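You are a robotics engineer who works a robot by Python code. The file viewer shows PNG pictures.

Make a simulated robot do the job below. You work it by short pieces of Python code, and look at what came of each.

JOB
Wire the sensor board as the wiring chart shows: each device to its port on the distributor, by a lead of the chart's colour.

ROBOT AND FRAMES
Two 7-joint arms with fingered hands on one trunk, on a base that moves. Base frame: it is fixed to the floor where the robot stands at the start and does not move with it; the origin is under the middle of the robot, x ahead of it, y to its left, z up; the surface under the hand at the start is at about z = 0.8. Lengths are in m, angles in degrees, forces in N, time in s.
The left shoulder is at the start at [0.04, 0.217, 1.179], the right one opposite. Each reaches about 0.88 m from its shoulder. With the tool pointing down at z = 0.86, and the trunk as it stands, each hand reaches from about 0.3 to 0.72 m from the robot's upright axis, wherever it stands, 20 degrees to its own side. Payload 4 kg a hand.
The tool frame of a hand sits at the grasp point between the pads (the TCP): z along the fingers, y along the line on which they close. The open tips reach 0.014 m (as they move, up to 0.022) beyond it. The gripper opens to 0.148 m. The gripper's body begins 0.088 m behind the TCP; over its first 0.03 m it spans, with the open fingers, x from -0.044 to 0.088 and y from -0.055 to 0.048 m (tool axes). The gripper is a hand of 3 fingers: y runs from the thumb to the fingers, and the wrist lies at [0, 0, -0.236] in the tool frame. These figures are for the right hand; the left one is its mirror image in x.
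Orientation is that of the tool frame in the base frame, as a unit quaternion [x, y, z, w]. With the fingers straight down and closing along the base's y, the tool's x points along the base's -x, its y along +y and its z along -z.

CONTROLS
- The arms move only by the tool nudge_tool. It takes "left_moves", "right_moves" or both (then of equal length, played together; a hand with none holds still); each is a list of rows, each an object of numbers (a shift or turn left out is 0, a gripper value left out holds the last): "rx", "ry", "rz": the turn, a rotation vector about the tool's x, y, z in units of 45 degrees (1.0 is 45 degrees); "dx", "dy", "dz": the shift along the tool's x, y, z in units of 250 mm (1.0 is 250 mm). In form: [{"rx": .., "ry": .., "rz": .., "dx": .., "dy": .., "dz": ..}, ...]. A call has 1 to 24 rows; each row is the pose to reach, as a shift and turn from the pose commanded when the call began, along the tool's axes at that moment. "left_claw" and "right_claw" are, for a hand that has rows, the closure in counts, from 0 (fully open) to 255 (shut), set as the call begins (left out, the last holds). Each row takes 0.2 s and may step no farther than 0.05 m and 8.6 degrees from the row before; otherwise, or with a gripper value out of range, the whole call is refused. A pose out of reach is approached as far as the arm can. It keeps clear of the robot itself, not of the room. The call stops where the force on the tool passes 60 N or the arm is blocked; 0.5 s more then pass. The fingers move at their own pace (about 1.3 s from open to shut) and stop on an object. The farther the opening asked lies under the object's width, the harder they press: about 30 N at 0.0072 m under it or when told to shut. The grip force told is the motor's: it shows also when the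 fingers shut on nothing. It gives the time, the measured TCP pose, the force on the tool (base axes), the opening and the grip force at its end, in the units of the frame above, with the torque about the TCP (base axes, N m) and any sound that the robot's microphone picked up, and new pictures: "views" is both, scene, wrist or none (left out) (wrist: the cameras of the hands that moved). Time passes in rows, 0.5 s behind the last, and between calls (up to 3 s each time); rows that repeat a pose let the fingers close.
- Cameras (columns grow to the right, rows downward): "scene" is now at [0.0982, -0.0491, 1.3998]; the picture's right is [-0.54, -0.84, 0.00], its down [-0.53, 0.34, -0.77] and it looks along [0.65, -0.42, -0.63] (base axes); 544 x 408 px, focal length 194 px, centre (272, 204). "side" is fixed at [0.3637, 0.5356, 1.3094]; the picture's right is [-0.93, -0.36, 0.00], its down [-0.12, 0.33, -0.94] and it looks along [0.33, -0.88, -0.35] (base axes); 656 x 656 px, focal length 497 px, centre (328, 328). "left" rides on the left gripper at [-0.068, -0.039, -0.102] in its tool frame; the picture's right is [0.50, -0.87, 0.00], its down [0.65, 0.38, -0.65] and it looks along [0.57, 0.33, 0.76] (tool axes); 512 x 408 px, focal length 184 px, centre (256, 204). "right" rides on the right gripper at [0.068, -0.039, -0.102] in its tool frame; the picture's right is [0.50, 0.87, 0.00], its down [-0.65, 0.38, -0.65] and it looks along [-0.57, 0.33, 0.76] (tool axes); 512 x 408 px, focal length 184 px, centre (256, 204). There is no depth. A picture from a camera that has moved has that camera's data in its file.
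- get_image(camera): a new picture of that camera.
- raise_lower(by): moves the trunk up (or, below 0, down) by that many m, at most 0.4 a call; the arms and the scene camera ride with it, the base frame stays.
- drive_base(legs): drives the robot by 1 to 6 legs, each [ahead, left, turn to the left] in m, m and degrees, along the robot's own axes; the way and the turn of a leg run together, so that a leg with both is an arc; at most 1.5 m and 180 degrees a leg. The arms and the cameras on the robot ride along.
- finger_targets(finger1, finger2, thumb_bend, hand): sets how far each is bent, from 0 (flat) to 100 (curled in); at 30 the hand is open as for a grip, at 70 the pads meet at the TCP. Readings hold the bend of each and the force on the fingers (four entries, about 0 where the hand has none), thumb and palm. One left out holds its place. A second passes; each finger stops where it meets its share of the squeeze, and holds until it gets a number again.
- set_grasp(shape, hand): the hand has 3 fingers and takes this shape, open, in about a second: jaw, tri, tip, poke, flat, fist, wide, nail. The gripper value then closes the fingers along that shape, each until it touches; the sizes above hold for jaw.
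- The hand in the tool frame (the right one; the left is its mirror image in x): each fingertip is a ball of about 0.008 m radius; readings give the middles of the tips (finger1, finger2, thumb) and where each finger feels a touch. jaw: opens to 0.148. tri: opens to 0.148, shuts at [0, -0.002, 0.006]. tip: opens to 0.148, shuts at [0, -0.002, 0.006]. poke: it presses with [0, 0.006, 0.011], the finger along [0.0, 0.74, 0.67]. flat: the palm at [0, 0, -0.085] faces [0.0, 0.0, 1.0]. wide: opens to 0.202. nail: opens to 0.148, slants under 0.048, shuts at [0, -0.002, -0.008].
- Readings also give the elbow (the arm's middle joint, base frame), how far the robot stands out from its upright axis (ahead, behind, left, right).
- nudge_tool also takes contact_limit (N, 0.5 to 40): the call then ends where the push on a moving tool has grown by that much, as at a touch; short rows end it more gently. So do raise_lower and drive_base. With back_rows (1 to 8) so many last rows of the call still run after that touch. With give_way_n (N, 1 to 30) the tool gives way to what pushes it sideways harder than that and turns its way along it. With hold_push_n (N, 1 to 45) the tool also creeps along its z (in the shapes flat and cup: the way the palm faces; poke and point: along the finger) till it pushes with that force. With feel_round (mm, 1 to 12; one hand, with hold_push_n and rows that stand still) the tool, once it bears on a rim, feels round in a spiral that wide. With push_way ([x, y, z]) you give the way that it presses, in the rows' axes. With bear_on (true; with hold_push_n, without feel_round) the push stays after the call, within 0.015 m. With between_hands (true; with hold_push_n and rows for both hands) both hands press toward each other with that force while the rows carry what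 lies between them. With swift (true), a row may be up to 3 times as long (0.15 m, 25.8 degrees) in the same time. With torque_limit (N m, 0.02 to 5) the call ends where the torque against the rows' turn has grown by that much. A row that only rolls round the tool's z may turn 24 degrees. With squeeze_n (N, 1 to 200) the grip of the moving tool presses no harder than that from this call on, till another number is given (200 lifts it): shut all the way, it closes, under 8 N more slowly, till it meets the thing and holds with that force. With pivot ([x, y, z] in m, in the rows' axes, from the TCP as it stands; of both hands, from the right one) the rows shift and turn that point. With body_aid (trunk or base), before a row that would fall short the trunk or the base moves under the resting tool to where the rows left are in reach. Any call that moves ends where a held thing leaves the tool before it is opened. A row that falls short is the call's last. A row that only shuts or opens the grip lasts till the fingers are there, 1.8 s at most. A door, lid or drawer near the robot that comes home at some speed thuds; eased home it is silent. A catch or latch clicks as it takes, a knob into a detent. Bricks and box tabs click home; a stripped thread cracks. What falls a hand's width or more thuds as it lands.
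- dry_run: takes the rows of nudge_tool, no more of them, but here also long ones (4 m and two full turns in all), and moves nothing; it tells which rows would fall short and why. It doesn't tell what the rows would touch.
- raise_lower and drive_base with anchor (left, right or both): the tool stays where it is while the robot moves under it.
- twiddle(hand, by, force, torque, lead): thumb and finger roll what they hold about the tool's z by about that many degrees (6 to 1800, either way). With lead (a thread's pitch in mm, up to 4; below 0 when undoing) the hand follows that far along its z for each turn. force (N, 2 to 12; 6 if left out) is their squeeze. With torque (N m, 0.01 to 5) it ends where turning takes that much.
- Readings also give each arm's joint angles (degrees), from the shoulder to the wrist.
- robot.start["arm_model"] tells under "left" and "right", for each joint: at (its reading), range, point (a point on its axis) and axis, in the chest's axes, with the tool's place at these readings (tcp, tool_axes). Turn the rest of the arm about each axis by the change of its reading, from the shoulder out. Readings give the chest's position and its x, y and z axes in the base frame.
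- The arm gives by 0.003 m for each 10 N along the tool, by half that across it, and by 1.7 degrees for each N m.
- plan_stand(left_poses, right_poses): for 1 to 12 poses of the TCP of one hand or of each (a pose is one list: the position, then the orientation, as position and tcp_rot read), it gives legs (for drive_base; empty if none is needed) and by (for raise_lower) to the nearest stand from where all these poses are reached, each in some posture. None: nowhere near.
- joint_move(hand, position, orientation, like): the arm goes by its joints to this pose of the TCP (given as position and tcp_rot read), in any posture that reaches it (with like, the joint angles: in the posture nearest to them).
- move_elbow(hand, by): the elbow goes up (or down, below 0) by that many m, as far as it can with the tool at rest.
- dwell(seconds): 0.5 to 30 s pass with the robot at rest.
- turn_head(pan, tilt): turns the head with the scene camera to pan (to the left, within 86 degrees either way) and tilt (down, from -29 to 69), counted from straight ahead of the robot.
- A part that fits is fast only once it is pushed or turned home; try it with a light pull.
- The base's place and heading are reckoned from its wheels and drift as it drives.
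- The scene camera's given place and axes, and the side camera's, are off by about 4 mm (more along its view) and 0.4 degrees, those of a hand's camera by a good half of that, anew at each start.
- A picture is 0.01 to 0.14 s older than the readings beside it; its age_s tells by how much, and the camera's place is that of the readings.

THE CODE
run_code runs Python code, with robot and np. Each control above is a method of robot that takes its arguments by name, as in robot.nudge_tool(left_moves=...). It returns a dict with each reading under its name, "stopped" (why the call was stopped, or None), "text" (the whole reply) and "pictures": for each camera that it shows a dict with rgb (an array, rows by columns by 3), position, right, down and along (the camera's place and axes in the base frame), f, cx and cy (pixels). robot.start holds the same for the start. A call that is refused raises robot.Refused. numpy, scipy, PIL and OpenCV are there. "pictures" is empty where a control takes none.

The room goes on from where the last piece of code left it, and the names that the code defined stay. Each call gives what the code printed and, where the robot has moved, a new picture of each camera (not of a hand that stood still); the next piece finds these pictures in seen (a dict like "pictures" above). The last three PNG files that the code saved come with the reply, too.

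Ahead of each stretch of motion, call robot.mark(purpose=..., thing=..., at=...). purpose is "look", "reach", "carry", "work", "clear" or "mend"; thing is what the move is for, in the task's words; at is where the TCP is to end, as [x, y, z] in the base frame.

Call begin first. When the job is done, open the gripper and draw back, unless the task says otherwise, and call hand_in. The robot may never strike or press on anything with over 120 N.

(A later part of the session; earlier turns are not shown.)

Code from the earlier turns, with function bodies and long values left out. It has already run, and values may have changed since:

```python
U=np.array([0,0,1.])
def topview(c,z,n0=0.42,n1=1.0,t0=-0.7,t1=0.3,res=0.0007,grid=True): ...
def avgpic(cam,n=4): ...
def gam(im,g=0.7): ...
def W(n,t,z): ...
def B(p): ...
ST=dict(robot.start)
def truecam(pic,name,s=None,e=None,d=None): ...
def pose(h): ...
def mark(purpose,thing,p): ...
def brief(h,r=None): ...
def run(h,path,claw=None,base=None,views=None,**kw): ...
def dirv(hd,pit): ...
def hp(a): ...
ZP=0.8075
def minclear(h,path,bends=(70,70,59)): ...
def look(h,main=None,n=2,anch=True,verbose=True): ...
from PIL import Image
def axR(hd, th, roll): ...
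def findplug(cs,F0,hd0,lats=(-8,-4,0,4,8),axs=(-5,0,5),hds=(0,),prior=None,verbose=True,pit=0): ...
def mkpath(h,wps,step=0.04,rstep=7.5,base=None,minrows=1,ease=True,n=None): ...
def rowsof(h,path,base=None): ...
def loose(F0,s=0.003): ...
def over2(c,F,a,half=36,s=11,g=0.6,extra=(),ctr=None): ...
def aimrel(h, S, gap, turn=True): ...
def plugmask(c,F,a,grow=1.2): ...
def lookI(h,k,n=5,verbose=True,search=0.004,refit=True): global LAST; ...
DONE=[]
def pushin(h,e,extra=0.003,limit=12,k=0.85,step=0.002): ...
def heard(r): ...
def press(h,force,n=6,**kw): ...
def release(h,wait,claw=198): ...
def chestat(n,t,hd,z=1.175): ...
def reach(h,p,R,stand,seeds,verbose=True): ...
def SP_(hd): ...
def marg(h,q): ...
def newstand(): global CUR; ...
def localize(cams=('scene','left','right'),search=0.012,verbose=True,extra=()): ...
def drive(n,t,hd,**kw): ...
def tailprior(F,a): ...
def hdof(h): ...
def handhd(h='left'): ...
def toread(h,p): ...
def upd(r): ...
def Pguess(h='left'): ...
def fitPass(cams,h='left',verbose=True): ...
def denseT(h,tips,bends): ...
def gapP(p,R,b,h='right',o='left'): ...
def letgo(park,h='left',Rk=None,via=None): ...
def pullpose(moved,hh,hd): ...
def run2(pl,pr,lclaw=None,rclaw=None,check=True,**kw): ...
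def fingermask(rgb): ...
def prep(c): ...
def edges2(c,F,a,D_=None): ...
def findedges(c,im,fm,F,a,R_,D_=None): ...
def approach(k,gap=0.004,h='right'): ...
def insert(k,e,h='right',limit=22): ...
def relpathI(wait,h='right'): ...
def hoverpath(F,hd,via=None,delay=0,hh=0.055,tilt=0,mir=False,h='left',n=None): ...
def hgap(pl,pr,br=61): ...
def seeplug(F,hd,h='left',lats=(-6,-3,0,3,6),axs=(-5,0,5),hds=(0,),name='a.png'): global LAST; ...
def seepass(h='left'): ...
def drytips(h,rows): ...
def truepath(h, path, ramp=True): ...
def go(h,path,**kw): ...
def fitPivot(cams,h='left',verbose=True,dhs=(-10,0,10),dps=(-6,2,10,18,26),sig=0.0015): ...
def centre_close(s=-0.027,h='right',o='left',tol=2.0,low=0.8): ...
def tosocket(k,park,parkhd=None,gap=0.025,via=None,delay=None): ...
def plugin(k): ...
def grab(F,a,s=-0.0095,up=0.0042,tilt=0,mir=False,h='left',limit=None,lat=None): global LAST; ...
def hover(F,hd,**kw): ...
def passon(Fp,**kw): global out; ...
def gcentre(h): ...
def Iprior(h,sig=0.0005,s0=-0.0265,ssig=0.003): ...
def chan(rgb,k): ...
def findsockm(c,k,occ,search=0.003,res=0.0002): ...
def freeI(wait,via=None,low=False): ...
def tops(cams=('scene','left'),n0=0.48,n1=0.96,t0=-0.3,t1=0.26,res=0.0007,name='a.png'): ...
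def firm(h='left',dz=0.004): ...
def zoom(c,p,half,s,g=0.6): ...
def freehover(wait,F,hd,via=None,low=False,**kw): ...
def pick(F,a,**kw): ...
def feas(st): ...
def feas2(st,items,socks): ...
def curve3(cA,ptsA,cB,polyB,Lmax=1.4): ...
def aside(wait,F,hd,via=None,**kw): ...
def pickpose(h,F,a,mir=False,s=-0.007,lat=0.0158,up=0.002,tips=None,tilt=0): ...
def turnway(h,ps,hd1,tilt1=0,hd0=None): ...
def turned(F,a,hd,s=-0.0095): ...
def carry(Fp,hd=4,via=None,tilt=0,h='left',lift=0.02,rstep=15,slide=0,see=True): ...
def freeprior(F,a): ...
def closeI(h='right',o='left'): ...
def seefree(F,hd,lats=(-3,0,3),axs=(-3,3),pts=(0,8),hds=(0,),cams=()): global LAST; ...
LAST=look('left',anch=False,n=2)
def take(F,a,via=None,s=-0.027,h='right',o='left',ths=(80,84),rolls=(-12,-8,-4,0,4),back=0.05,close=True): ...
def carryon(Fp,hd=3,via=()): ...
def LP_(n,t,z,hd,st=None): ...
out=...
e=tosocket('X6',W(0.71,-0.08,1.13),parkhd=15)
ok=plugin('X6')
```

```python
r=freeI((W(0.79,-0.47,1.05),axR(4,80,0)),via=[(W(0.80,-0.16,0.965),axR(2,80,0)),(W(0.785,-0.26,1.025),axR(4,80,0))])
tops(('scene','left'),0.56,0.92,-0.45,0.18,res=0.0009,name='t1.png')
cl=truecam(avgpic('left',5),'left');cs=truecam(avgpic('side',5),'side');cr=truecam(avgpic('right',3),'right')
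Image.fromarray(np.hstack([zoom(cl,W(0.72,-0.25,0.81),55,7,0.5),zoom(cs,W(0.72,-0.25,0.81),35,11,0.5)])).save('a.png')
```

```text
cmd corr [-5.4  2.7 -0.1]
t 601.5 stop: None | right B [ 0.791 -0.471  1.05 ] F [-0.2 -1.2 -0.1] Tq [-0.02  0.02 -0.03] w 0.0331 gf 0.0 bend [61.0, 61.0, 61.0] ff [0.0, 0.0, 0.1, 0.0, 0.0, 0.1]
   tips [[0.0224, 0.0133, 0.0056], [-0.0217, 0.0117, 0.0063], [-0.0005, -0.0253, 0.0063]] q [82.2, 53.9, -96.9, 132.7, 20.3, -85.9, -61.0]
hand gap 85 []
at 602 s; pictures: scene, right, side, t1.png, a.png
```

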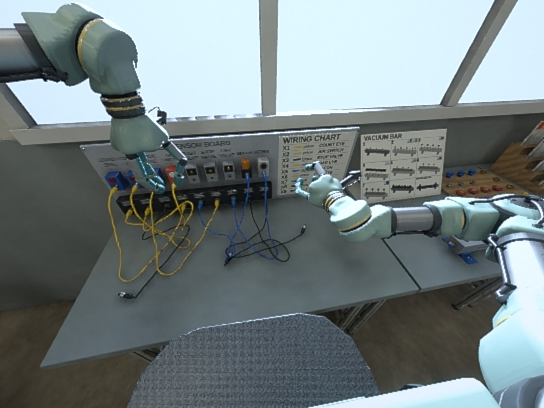

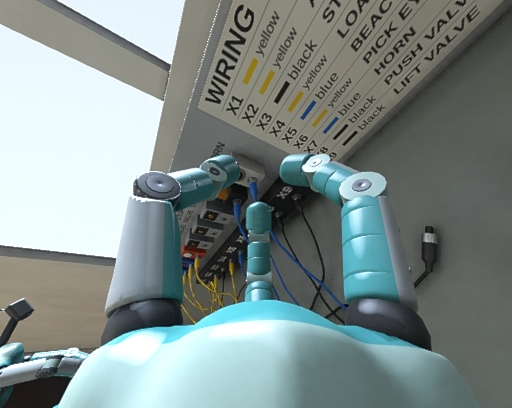

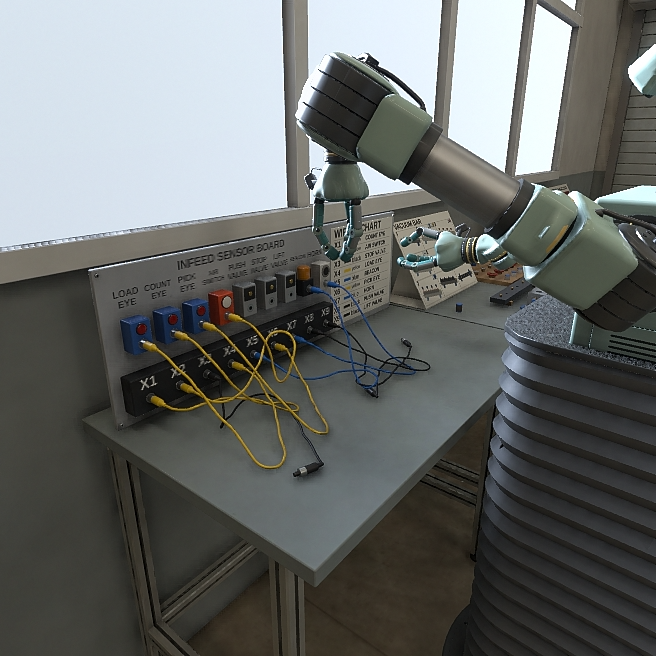

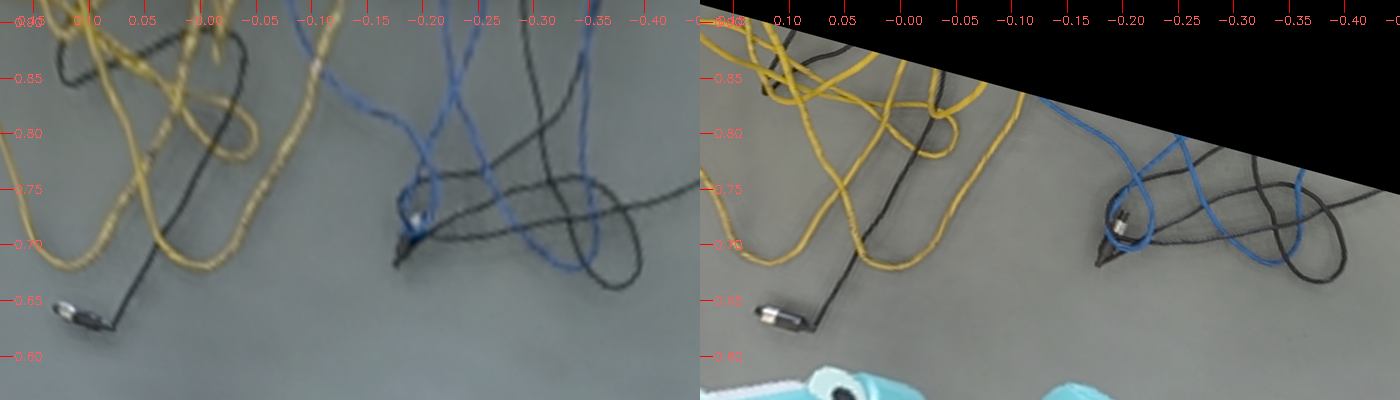

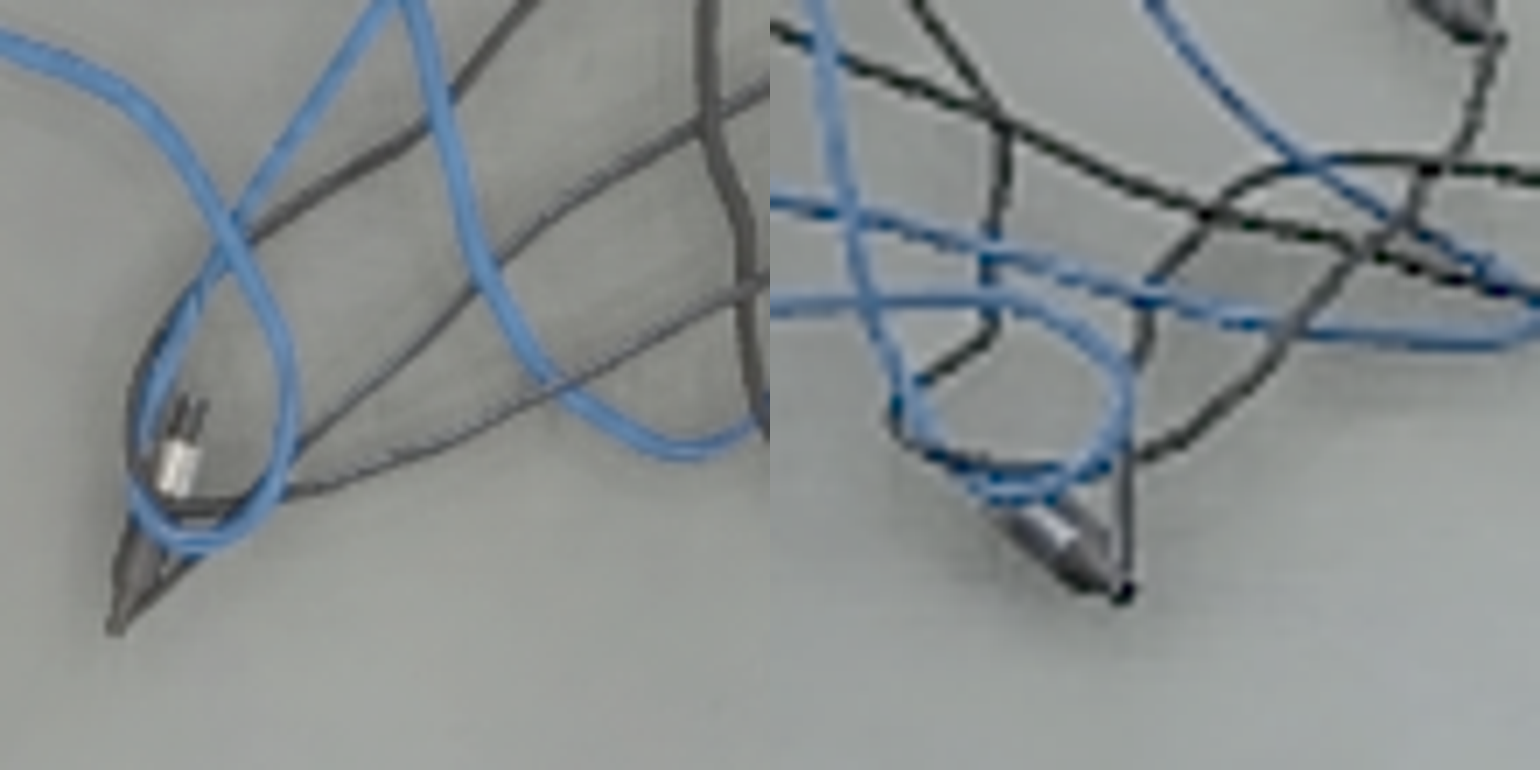

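```python
THING='black lead for PUSH VALVE'
F,a=findplug([cl,cs],W(0.721,-0.198,ZP),-27,lats=(-3,0,3),axs=(-3,0,3));hd=hp(a)[0]
Image.fromarray(np.hstack([over2(cl,F,a,25,10,0.5),over2(cs,F,a,25,10,0.5)])).save('c.png')
if abs(hd+27)<10:
    Fz=F*[1,1,0]+ZP*U;r=hover(Fz-0.03*dirv(hd,0),hd,hh=0.05)
    if r and not r['stopped']:
        F1,a1=seefree(Fz,hd,hds=(-4,4),cams=[truecam(avgpic('side',3),'side')],pts=(0,),lats=(-2,0,2),axs=(-2,2))
        Image.fromarray(gam(topview(LAST,0.807,0.65,0.77,-0.26,-0.13,0.00016),0.6)).save('b.png')
```

```text
fit F [ 0.722 -0.198  0.808] hd -25.7 pit -0.3 k 1.01 score 84.2/110 sd [0.3 0.3 0.4] [0.9 0.9] prior [ 0.2 -0.3  1.1]
rows 8 hand gap 165 {'dist': 210.8, 'dev': 181.9, 'plate': 206.1, 'table': 60.4}
cmd corr [ 1.2  0.4 -0.6]
t 604.4 stop: None | left B [ 0.694 -0.168  0.867] F [-0.7 -0.7  0. ] Tq [0.02 0.01 0.  ] w 0.0227 gf 0.1 bend [69.0, 69.0, 57.0] ff [0.0, 0.0, 0.0, 0.1, 0.0, 0.0]
   tips [[-0.0079, 0.0048, 0.0066], [0.0085, 0.0056, 0.0052], [0.0005, -0.0322, 0.0062]] q [97.7, 24.4, -112.7, 102.6, -110.8, 82.1, -60.0]
fit F [ 719.4 -196.5  808.6] hd -27.5 pit -0.0 score 83.7/140 sd [0.1 0.2 0.4] [0.3 0.8] prior [0.8 0.6]
at 604 s; pictures: scene, left, side, c.png, a.png, b.png
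```

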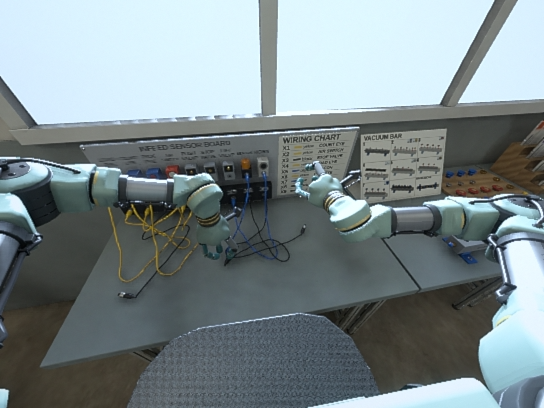

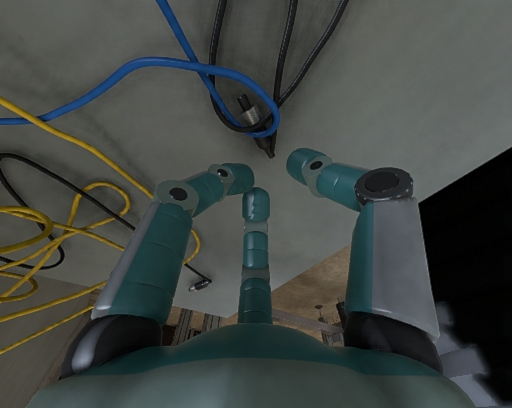

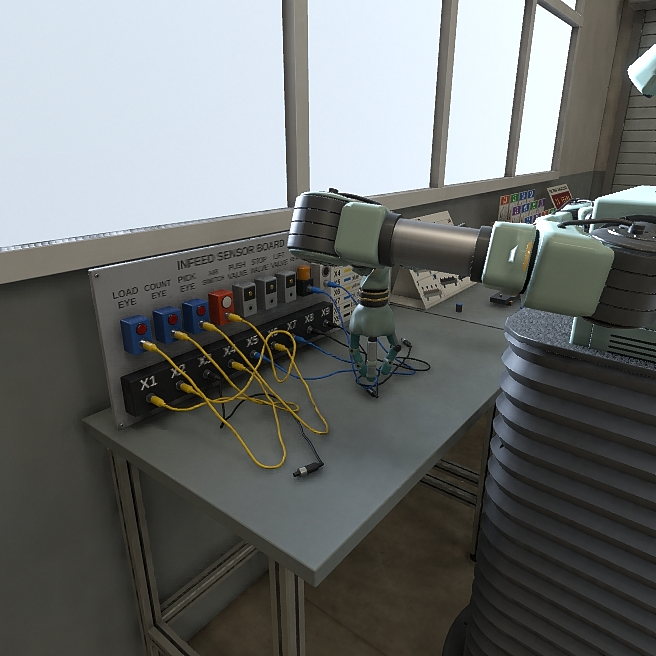

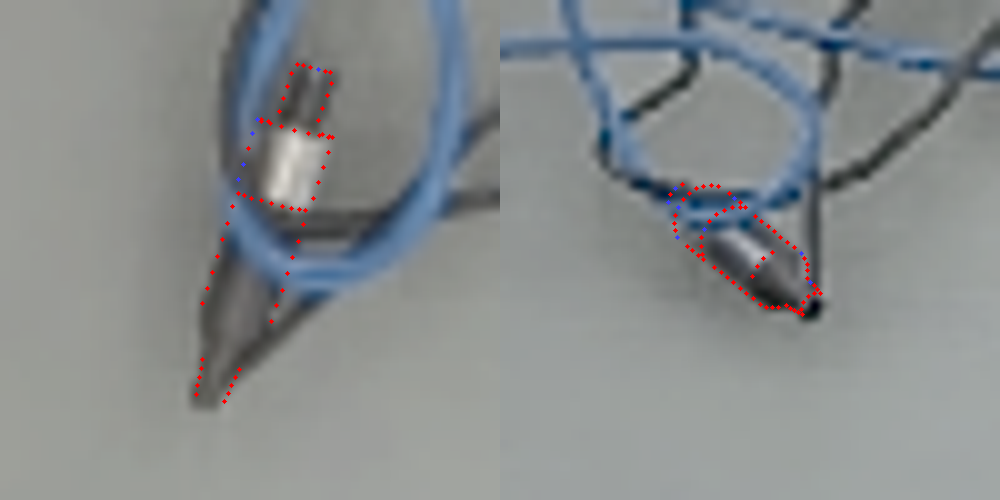

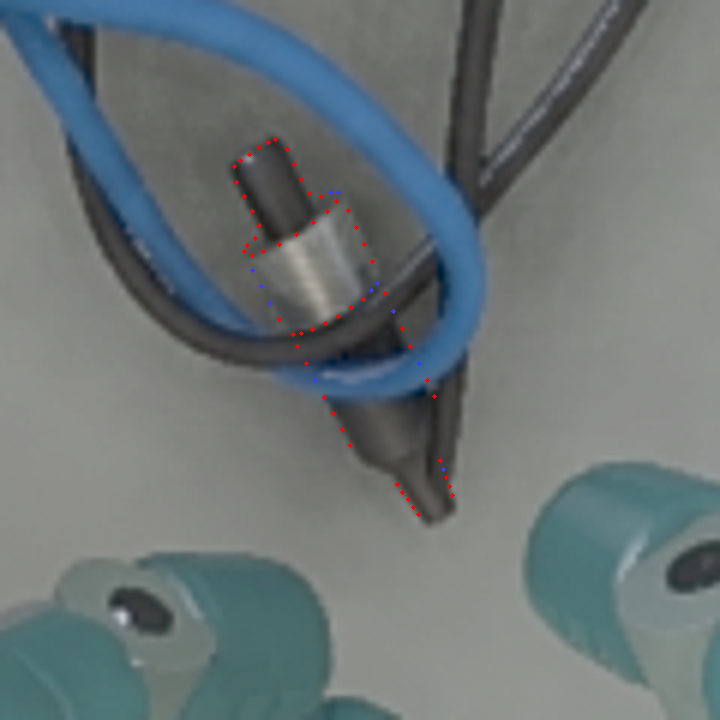

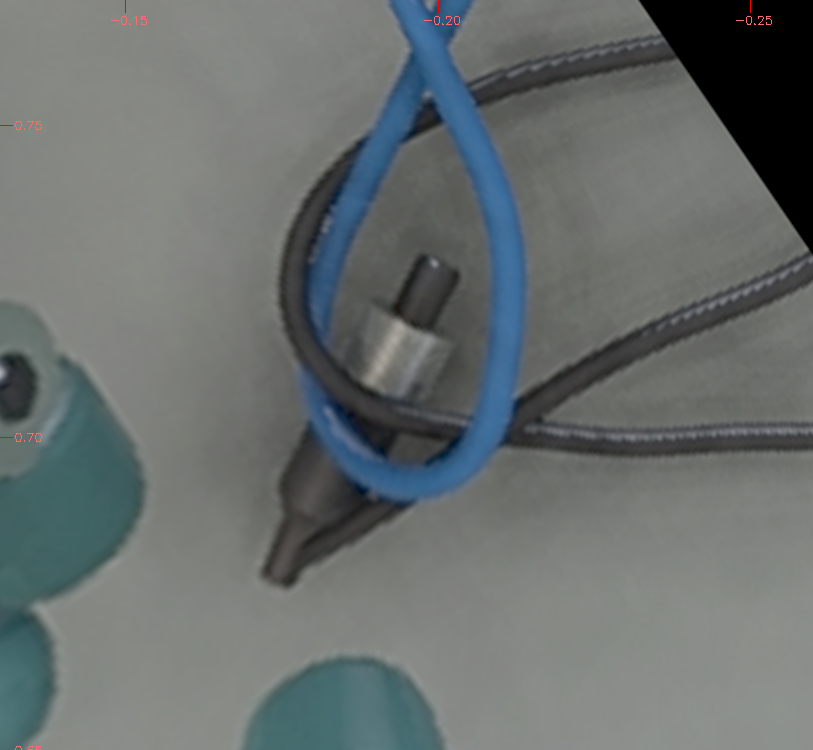

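```python
F1=F1*[1,1,0]+ZP*U;a1=dirv(hp(a1)[0],0)
ok=grab(F1,a1,s=-0.030,up=0.0040,lat=0.0165);print(ok,B(pose('left')[0]))
LAST=look('left',anch=False,n=2);Image.fromarray(zoom(LAST,pose('left')[0]-0.008*U,60,6,0.5)).save('a.png')
```

```text
cmd corr [0.8 0.8 1.9]
t 605.9 stop: None | left B [ 0.698 -0.172  0.817] F [0.7 0.1 1.1] Tq [-0.02  0.    0.  ] w 0.0227 gf 0.0 bend [69.0, 69.0, 57.0] ff [0.0, 0.1, 0.1, 0.0, 0.1, 0.1]
   tips [[-0.0079, 0.0048, 0.0066], [0.0085, 0.0056, 0.0052], [0.0005, -0.0322, 0.0062]] q [92.5, 22.4, -114.4, 98.5, -113.5, 78.3, -61.1]
t 607.3 stop: None | left B [ 0.698 -0.172  0.818] F [-0.3 -1.3  2. ] Tq [-0.03  0.01  0.01] w 0.0125 gf 3.2 bend [68.0, 68.0, 67.0] ff [2.5, 1.9, 0.0, 0.0, 3.1, 0.0]
   tips [[-0.0099, 0.0068, 0.0073], [0.0079, 0.0074, 0.0054], [0.0, -0.0189, 0.0079]] q [92.5, 22.5, -114.4, 98.5, -113.4, 78.3, -61.1]
[[-0.009, 0.0007, 0.0095], [0.0087, 0.0, 0.0085], [-0.0013, -0.0119, 0.0087]]
False [ 0.698 -0.172  0.818]
at 607 s; pictures: scene, left, side, b.png, a.png
```

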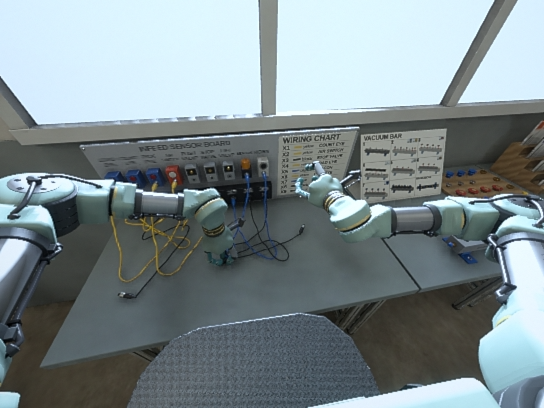

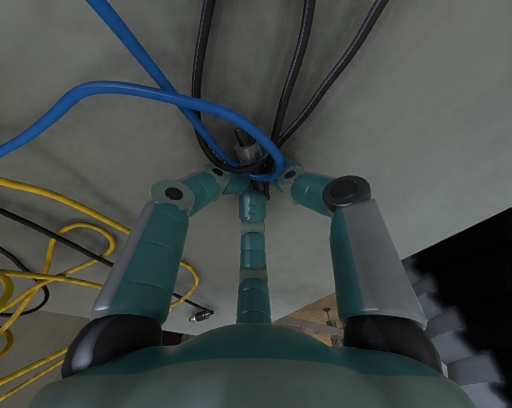

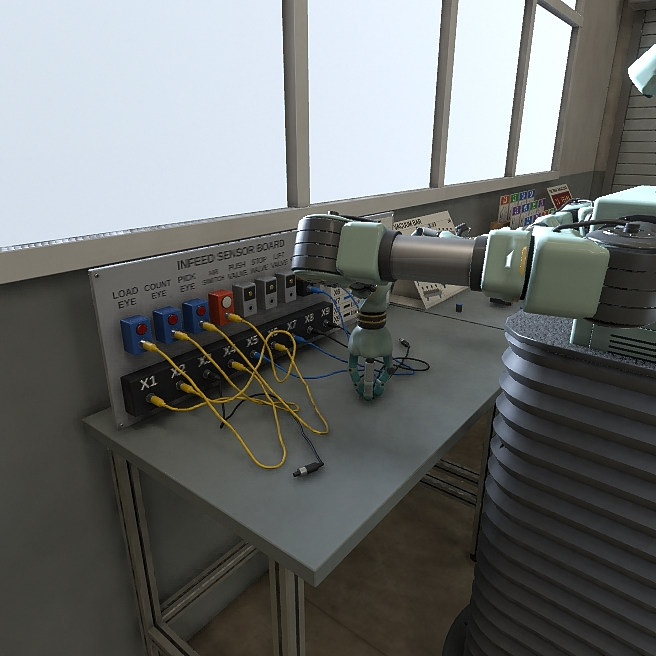

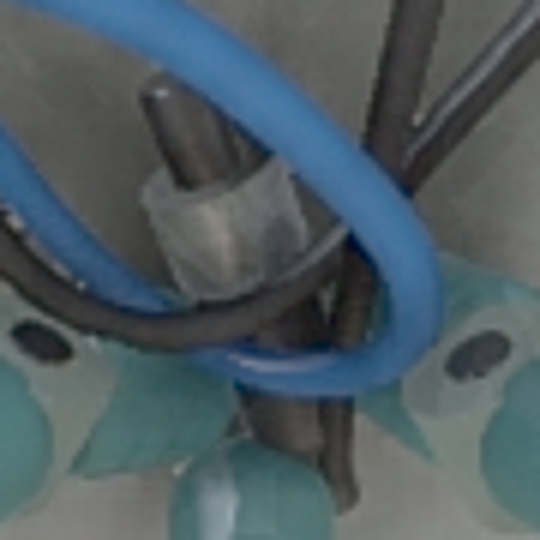

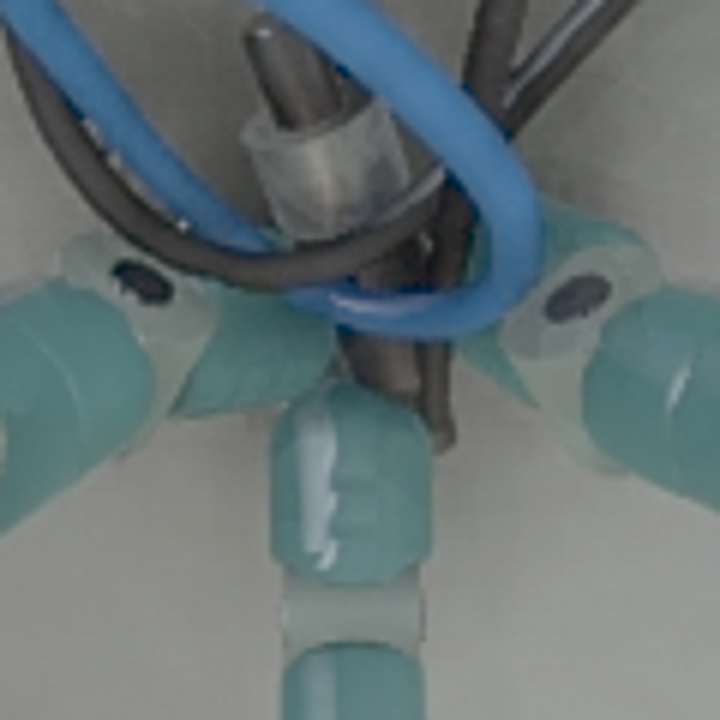

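```python
import inspect
brief('left');print(ST.get('left_touch'))
tops(('scene','side'),0.48,0.98,-0.56,0.2,0.0008,'a.png')
c=avgpic('left',3);Image.fromarray(gam(c['rgb'],0.6)).resize((1280,1020),Image.BICUBIC).save('b.png')
c=avgpic('side',3);Image.fromarray(gam(c['rgb'],0.7)).resize((1312,1312),Image.BICUBIC).save('c.png')
```

```text
t 607.3 stop: None | left B [ 0.698 -0.172  0.818] F [-0.3 -1.3  2. ] Tq [-0.03  0.01  0.01] w 0.0125 gf 3.2 bend [68.0, 68.0, 67.0] ff [2.5, 1.9, 0.0, 0.0, 3.1, 0.0]
   tips [[-0.0099, 0.0068, 0.0073], [0.0079, 0.0074, 0.0054], [0.0, -0.0189, 0.0079]] q [92.5, 22.5, -114.4, 98.5, -113.4, 78.3, -61.1]
[[-0.009, 0.0007, 0.0095], [0.0087, 0.0, 0.0085], [-0.0013, -0.0119, 0.0087]]
at 607 s; pictures: a.png, b.png, c.png
```

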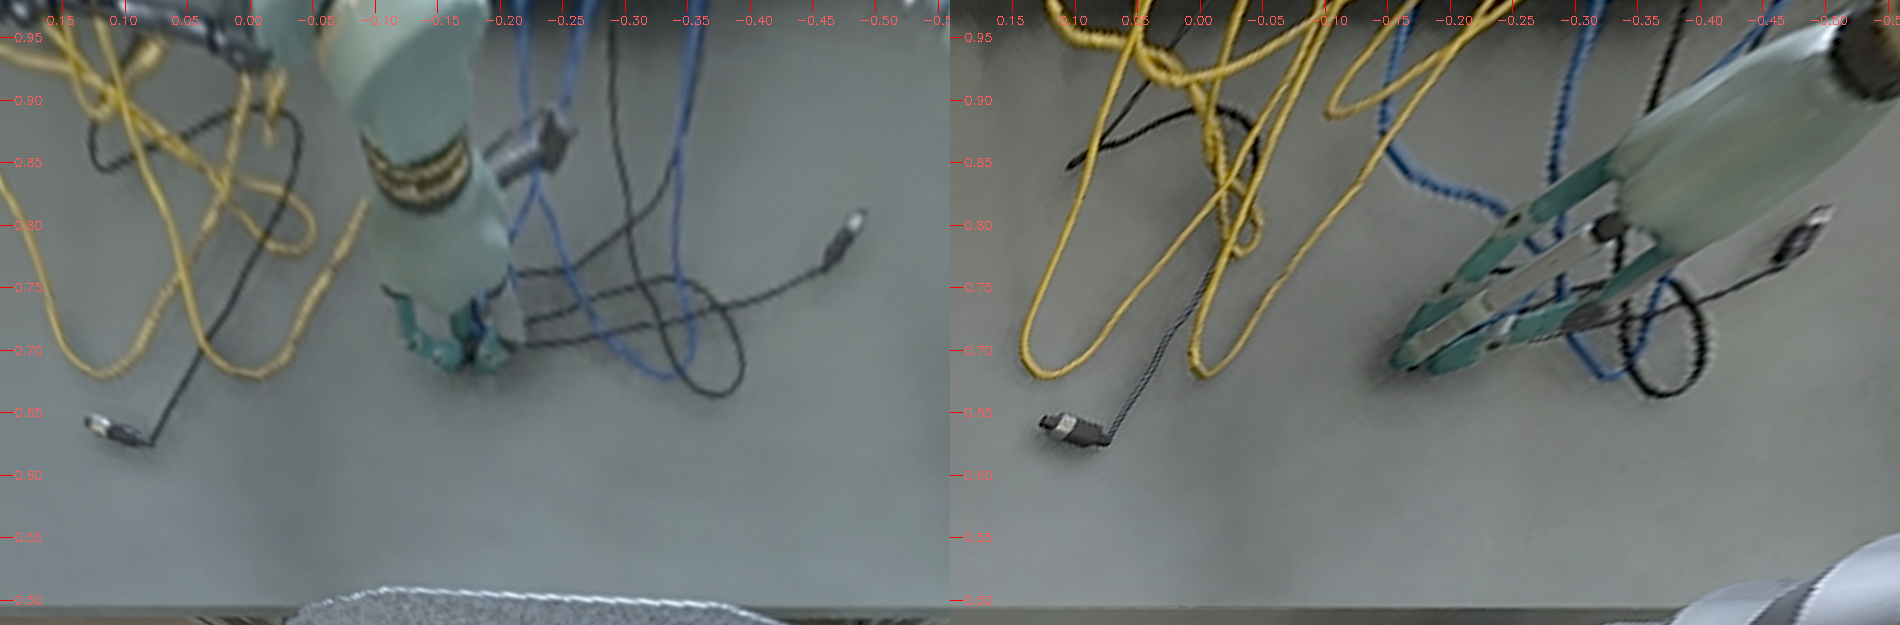

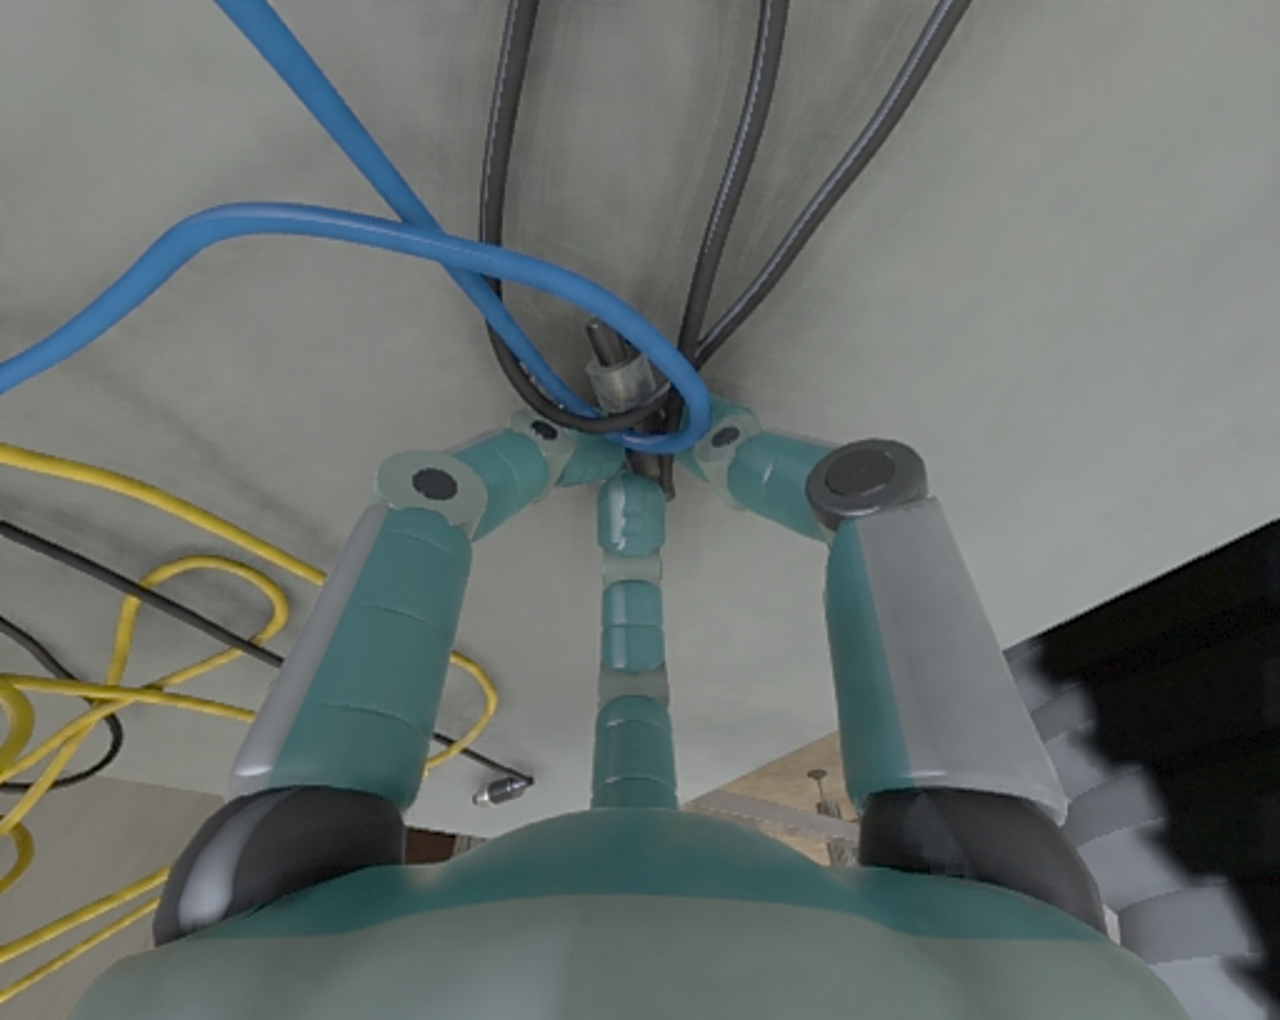

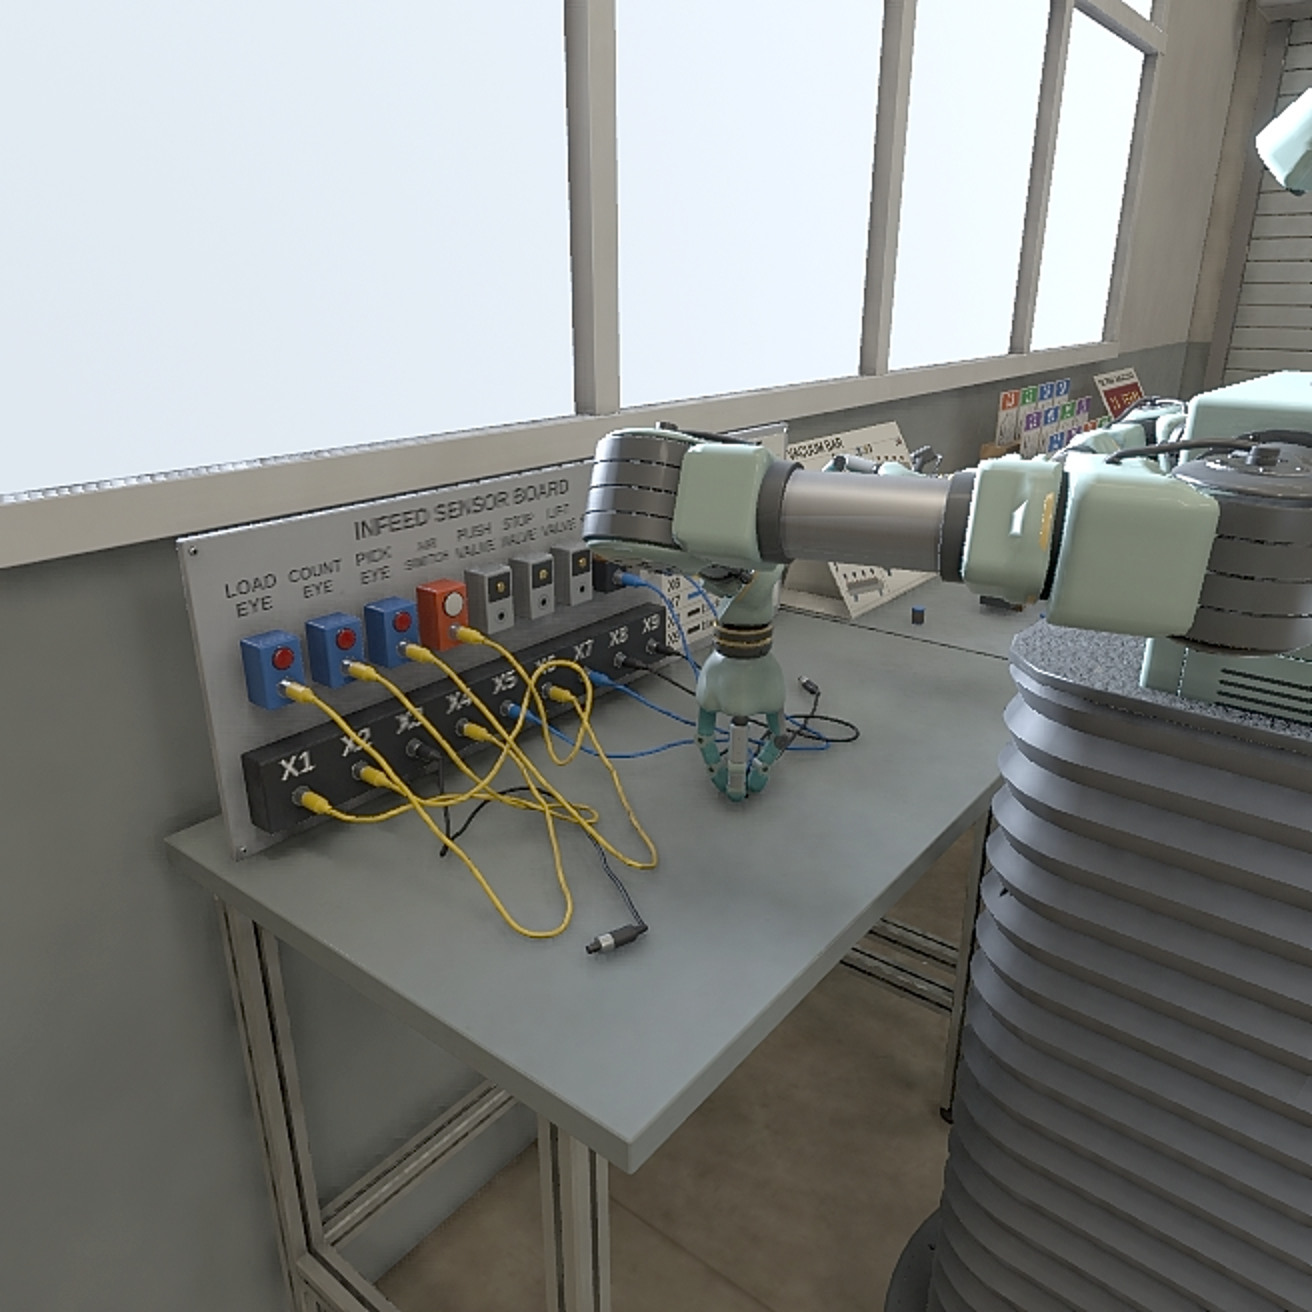

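```python
p0,R0=pose('left');b=B(p0);print(b,handhd())
w=[LP_(b[0]-0.009,b[1]+0.0046,b[2]+0.0015,-27.5,0.008),LP_(b[0]-0.045,b[1]+0.023,b[2]+0.002,-25,0.014),LP_(0.625,-0.138,b[2]+0.002,10,0.02),LP_(0.612,-0.125,b[2]+0.0015,55,0.02)]
path=mkpath('left',w,step=0.02,rstep=7.5);print(len(path),minclear('left',path),hgap(path,[pose('right')]))
ok,tp_,t=drytips('left',rowsof('left',path));print(ok,B(tp_) if ok else t[:300])
mark('mend',THING,w[-1][0]);r=run('left',path);print(ST.get('left_touch'),heard(r))
tops(('scene','side'),0.48,0.98,-0.56,0.2,0.0008,'a.png')
c=avgpic('left',3);Image.fromarray(gam(c['rgb'],0.6)).resize((1280,1020),Image.BICUBIC).save('b.png')
```

```text
[ 0.698 -0.172  0.818] -27.34865054634283
16 {'dist': 201.5, 'dev': 197.3, 'plate': 236.1, 'table': 13.6} 180
True [[ 0.619 -0.112  0.812]
 [ 0.609 -0.128  0.813]
 [ 0.633 -0.135  0.811]]
t 611.2 stop: None | left B [ 0.614 -0.124  0.819] F [-0.3 -0.6  0.1] Tq [-0.02  0.02  0.01] w 0.0111 gf 8.6 bend [68.0, 69.0, 67.0] ff [5.0, 3.5, 0.0, 0.0, 8.3, 0.1]
   tips [[-0.0103, 0.0074, 0.0073], [0.0079, 0.0074, 0.0054], [-0.0006, -0.0167, 0.0085]] q [83.5, 35.0, -103.7, 120.8, -132.3, 93.6, 27.6]
[[-0.0097, 0.0029, 0.0078], [0.0077, 0.0011, 0.0074], [-0.0009, -0.0115, 0.0095]] []
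at 611 s; pictures: scene, left, side, a.png, b.png
```

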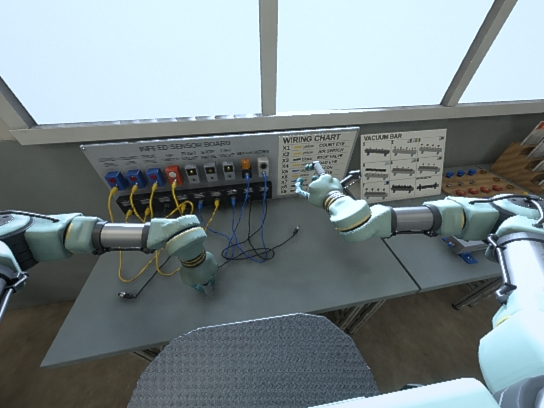

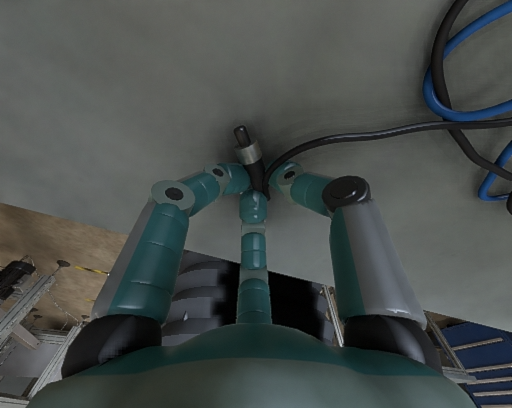

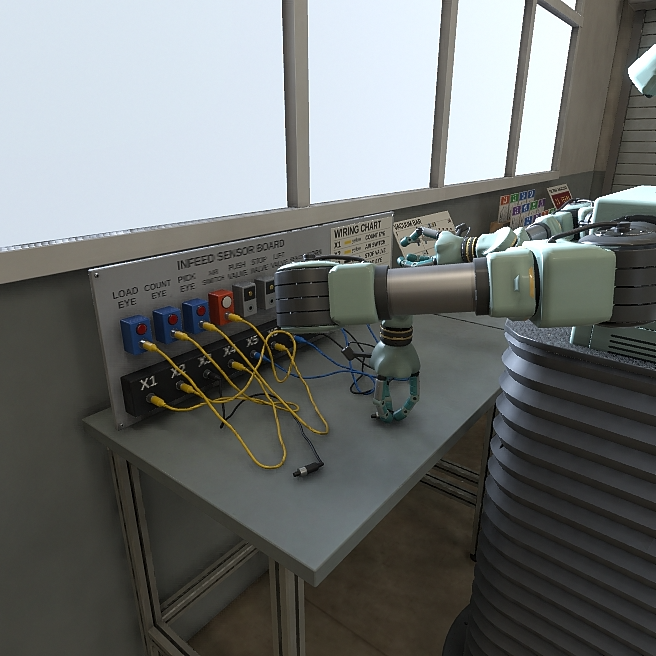

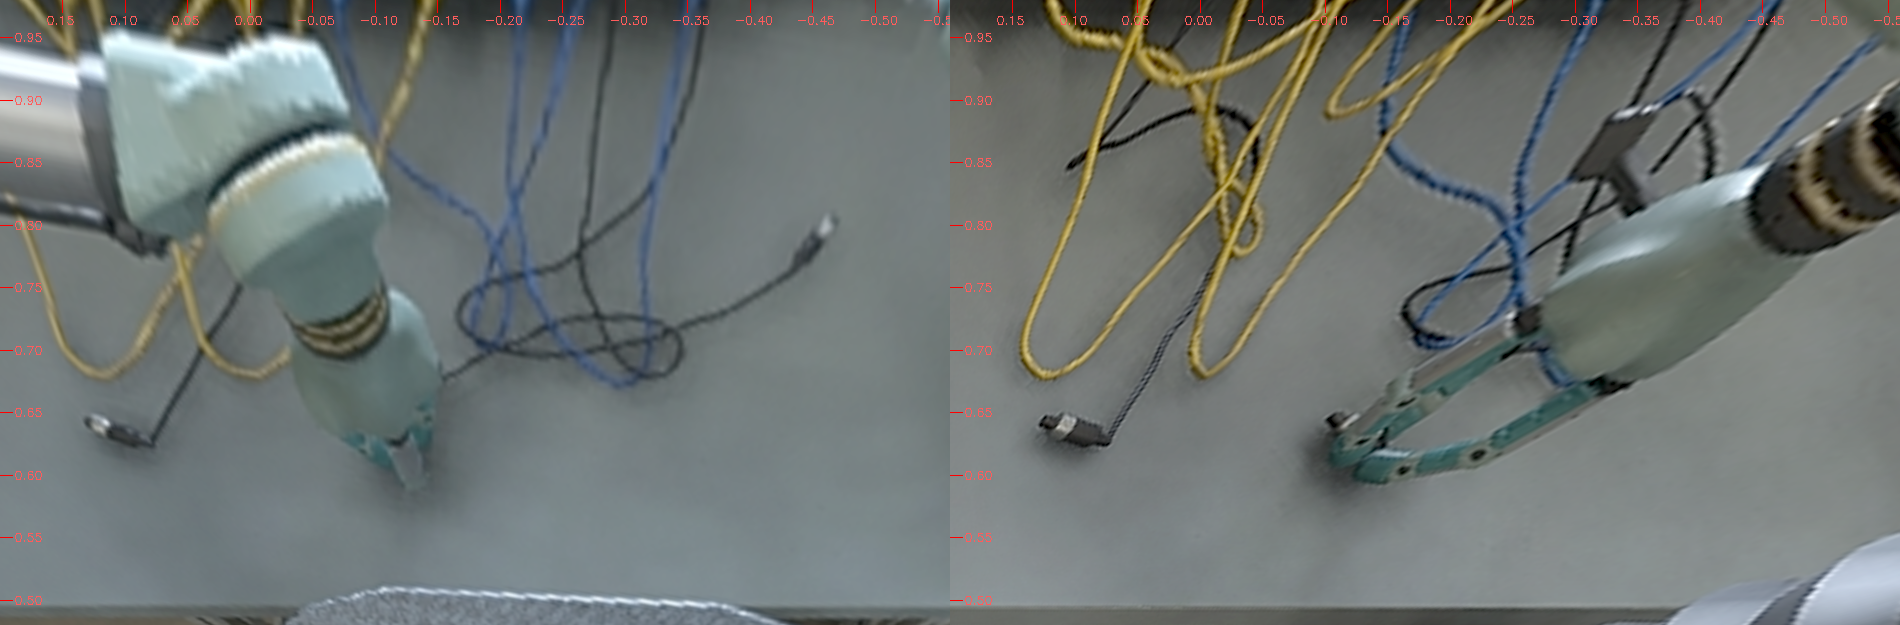

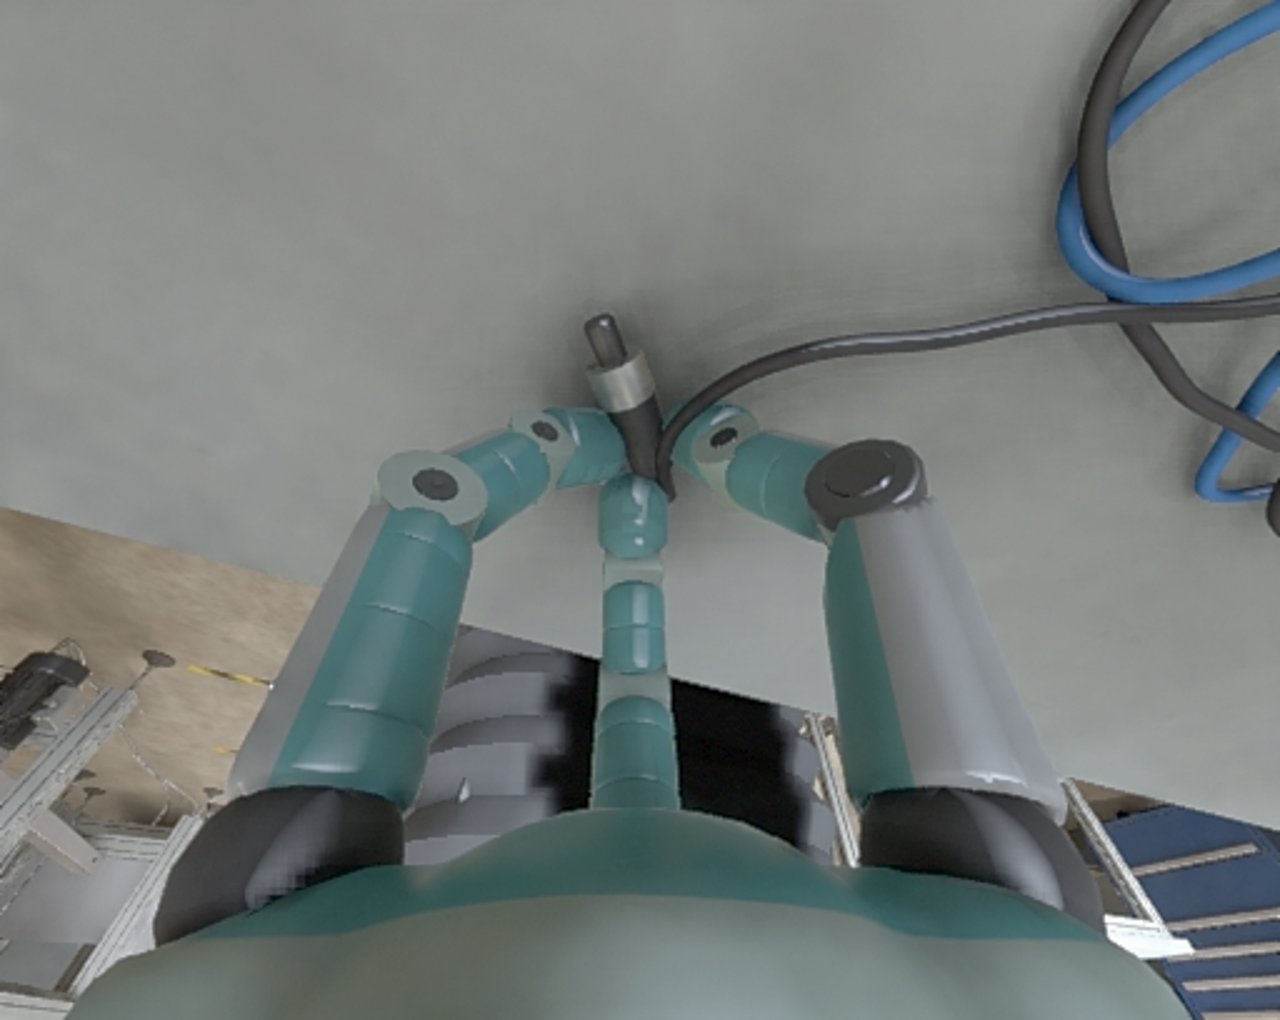

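```python
cl=look('left',anch=False,n=3)
p0,R0=pose('left')
Fg=p0+R0@np.array([-0.031,-0.004,0.0095]);Fg[2]=ZP+0.001
try:
    F0_,a0_=seefree(Fg,62,lats=(-3,0,3),axs=(-3,3),pts=(0,8),hds=(0,8));print(B(F0_),hp(a0_))
except Exception as e:print(e)
mark('mend',THING,p0+0.03*U)
upd(robot.finger_targets(finger1=69.3,finger2=69.3,thumb_bend=55,hand='left'));brief('left')
y=R0[:,1];f=-R0[:,0]
w=[(p0+0.002*y+0.006*U,R0,0.006),(p0+0.004*y+0.004*f+0.022*U,R0,0.012),(p0+0.008*y+0.016*f+0.034*U,R0,0.015)]
r=run('left',mkpath('left',w,ease=False));print(heard(r))
c=avgpic('left',3);Image.fromarray(gam(c['rgb'],0.6)).resize((1280,1020),Image.BICUBIC).save('b.png')
```

```text
fit F [ 636.3 -106.8  808.8] hd 53.7 pit 1.9 score 19.3/68 sd [0.6 0.2 1.1] [0.8 1.8] prior [0.8 0.9]
[ 0.636 -0.107  0.809] (np.float64(53.691807433959625), np.float64(1.9161572927485497))
t 612.7 stop: None | left B [ 0.614 -0.124  0.819] F [ 0.  -0.1 -0.8] Tq [0.01 0.   0.01] w 0.0295 gf 0.0 bend [68.0, 69.0, 55.0] ff [0.0, 0.1, 0.0, 0.0, 0.0, 0.0]
   tips [[-0.0098, 0.0055, 0.0062], [0.0079, 0.0051, 0.0069], [-0.0003, -0.0371, 0.0074]] q [83.5, 35.0, -103.7, 120.8, -132.3, 93.6, 27.5]
t 614.2 stop: None | left B [ 0.617 -0.107  0.852] F [-0.4  0.3 -0.6] Tq [ 0.03 -0.02  0.02] w 0.0282 gf 0.0 bend [68.0, 69.0, 55.0] ff [0.0, 0.0, 0.0, 0.0, 0.1, 0.0]
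   tips [[-0.0098, 0.0055, 0.0062], [0.0079, 0.0051, 0.0069], [-0.0002, -0.0358, 0.0062]] q [87.6, 38.4, -102.3, 123.1, -128.5, 95.7, 24.4]
[]
at 614 s; pictures: scene, left, side, a.png, b.png
```

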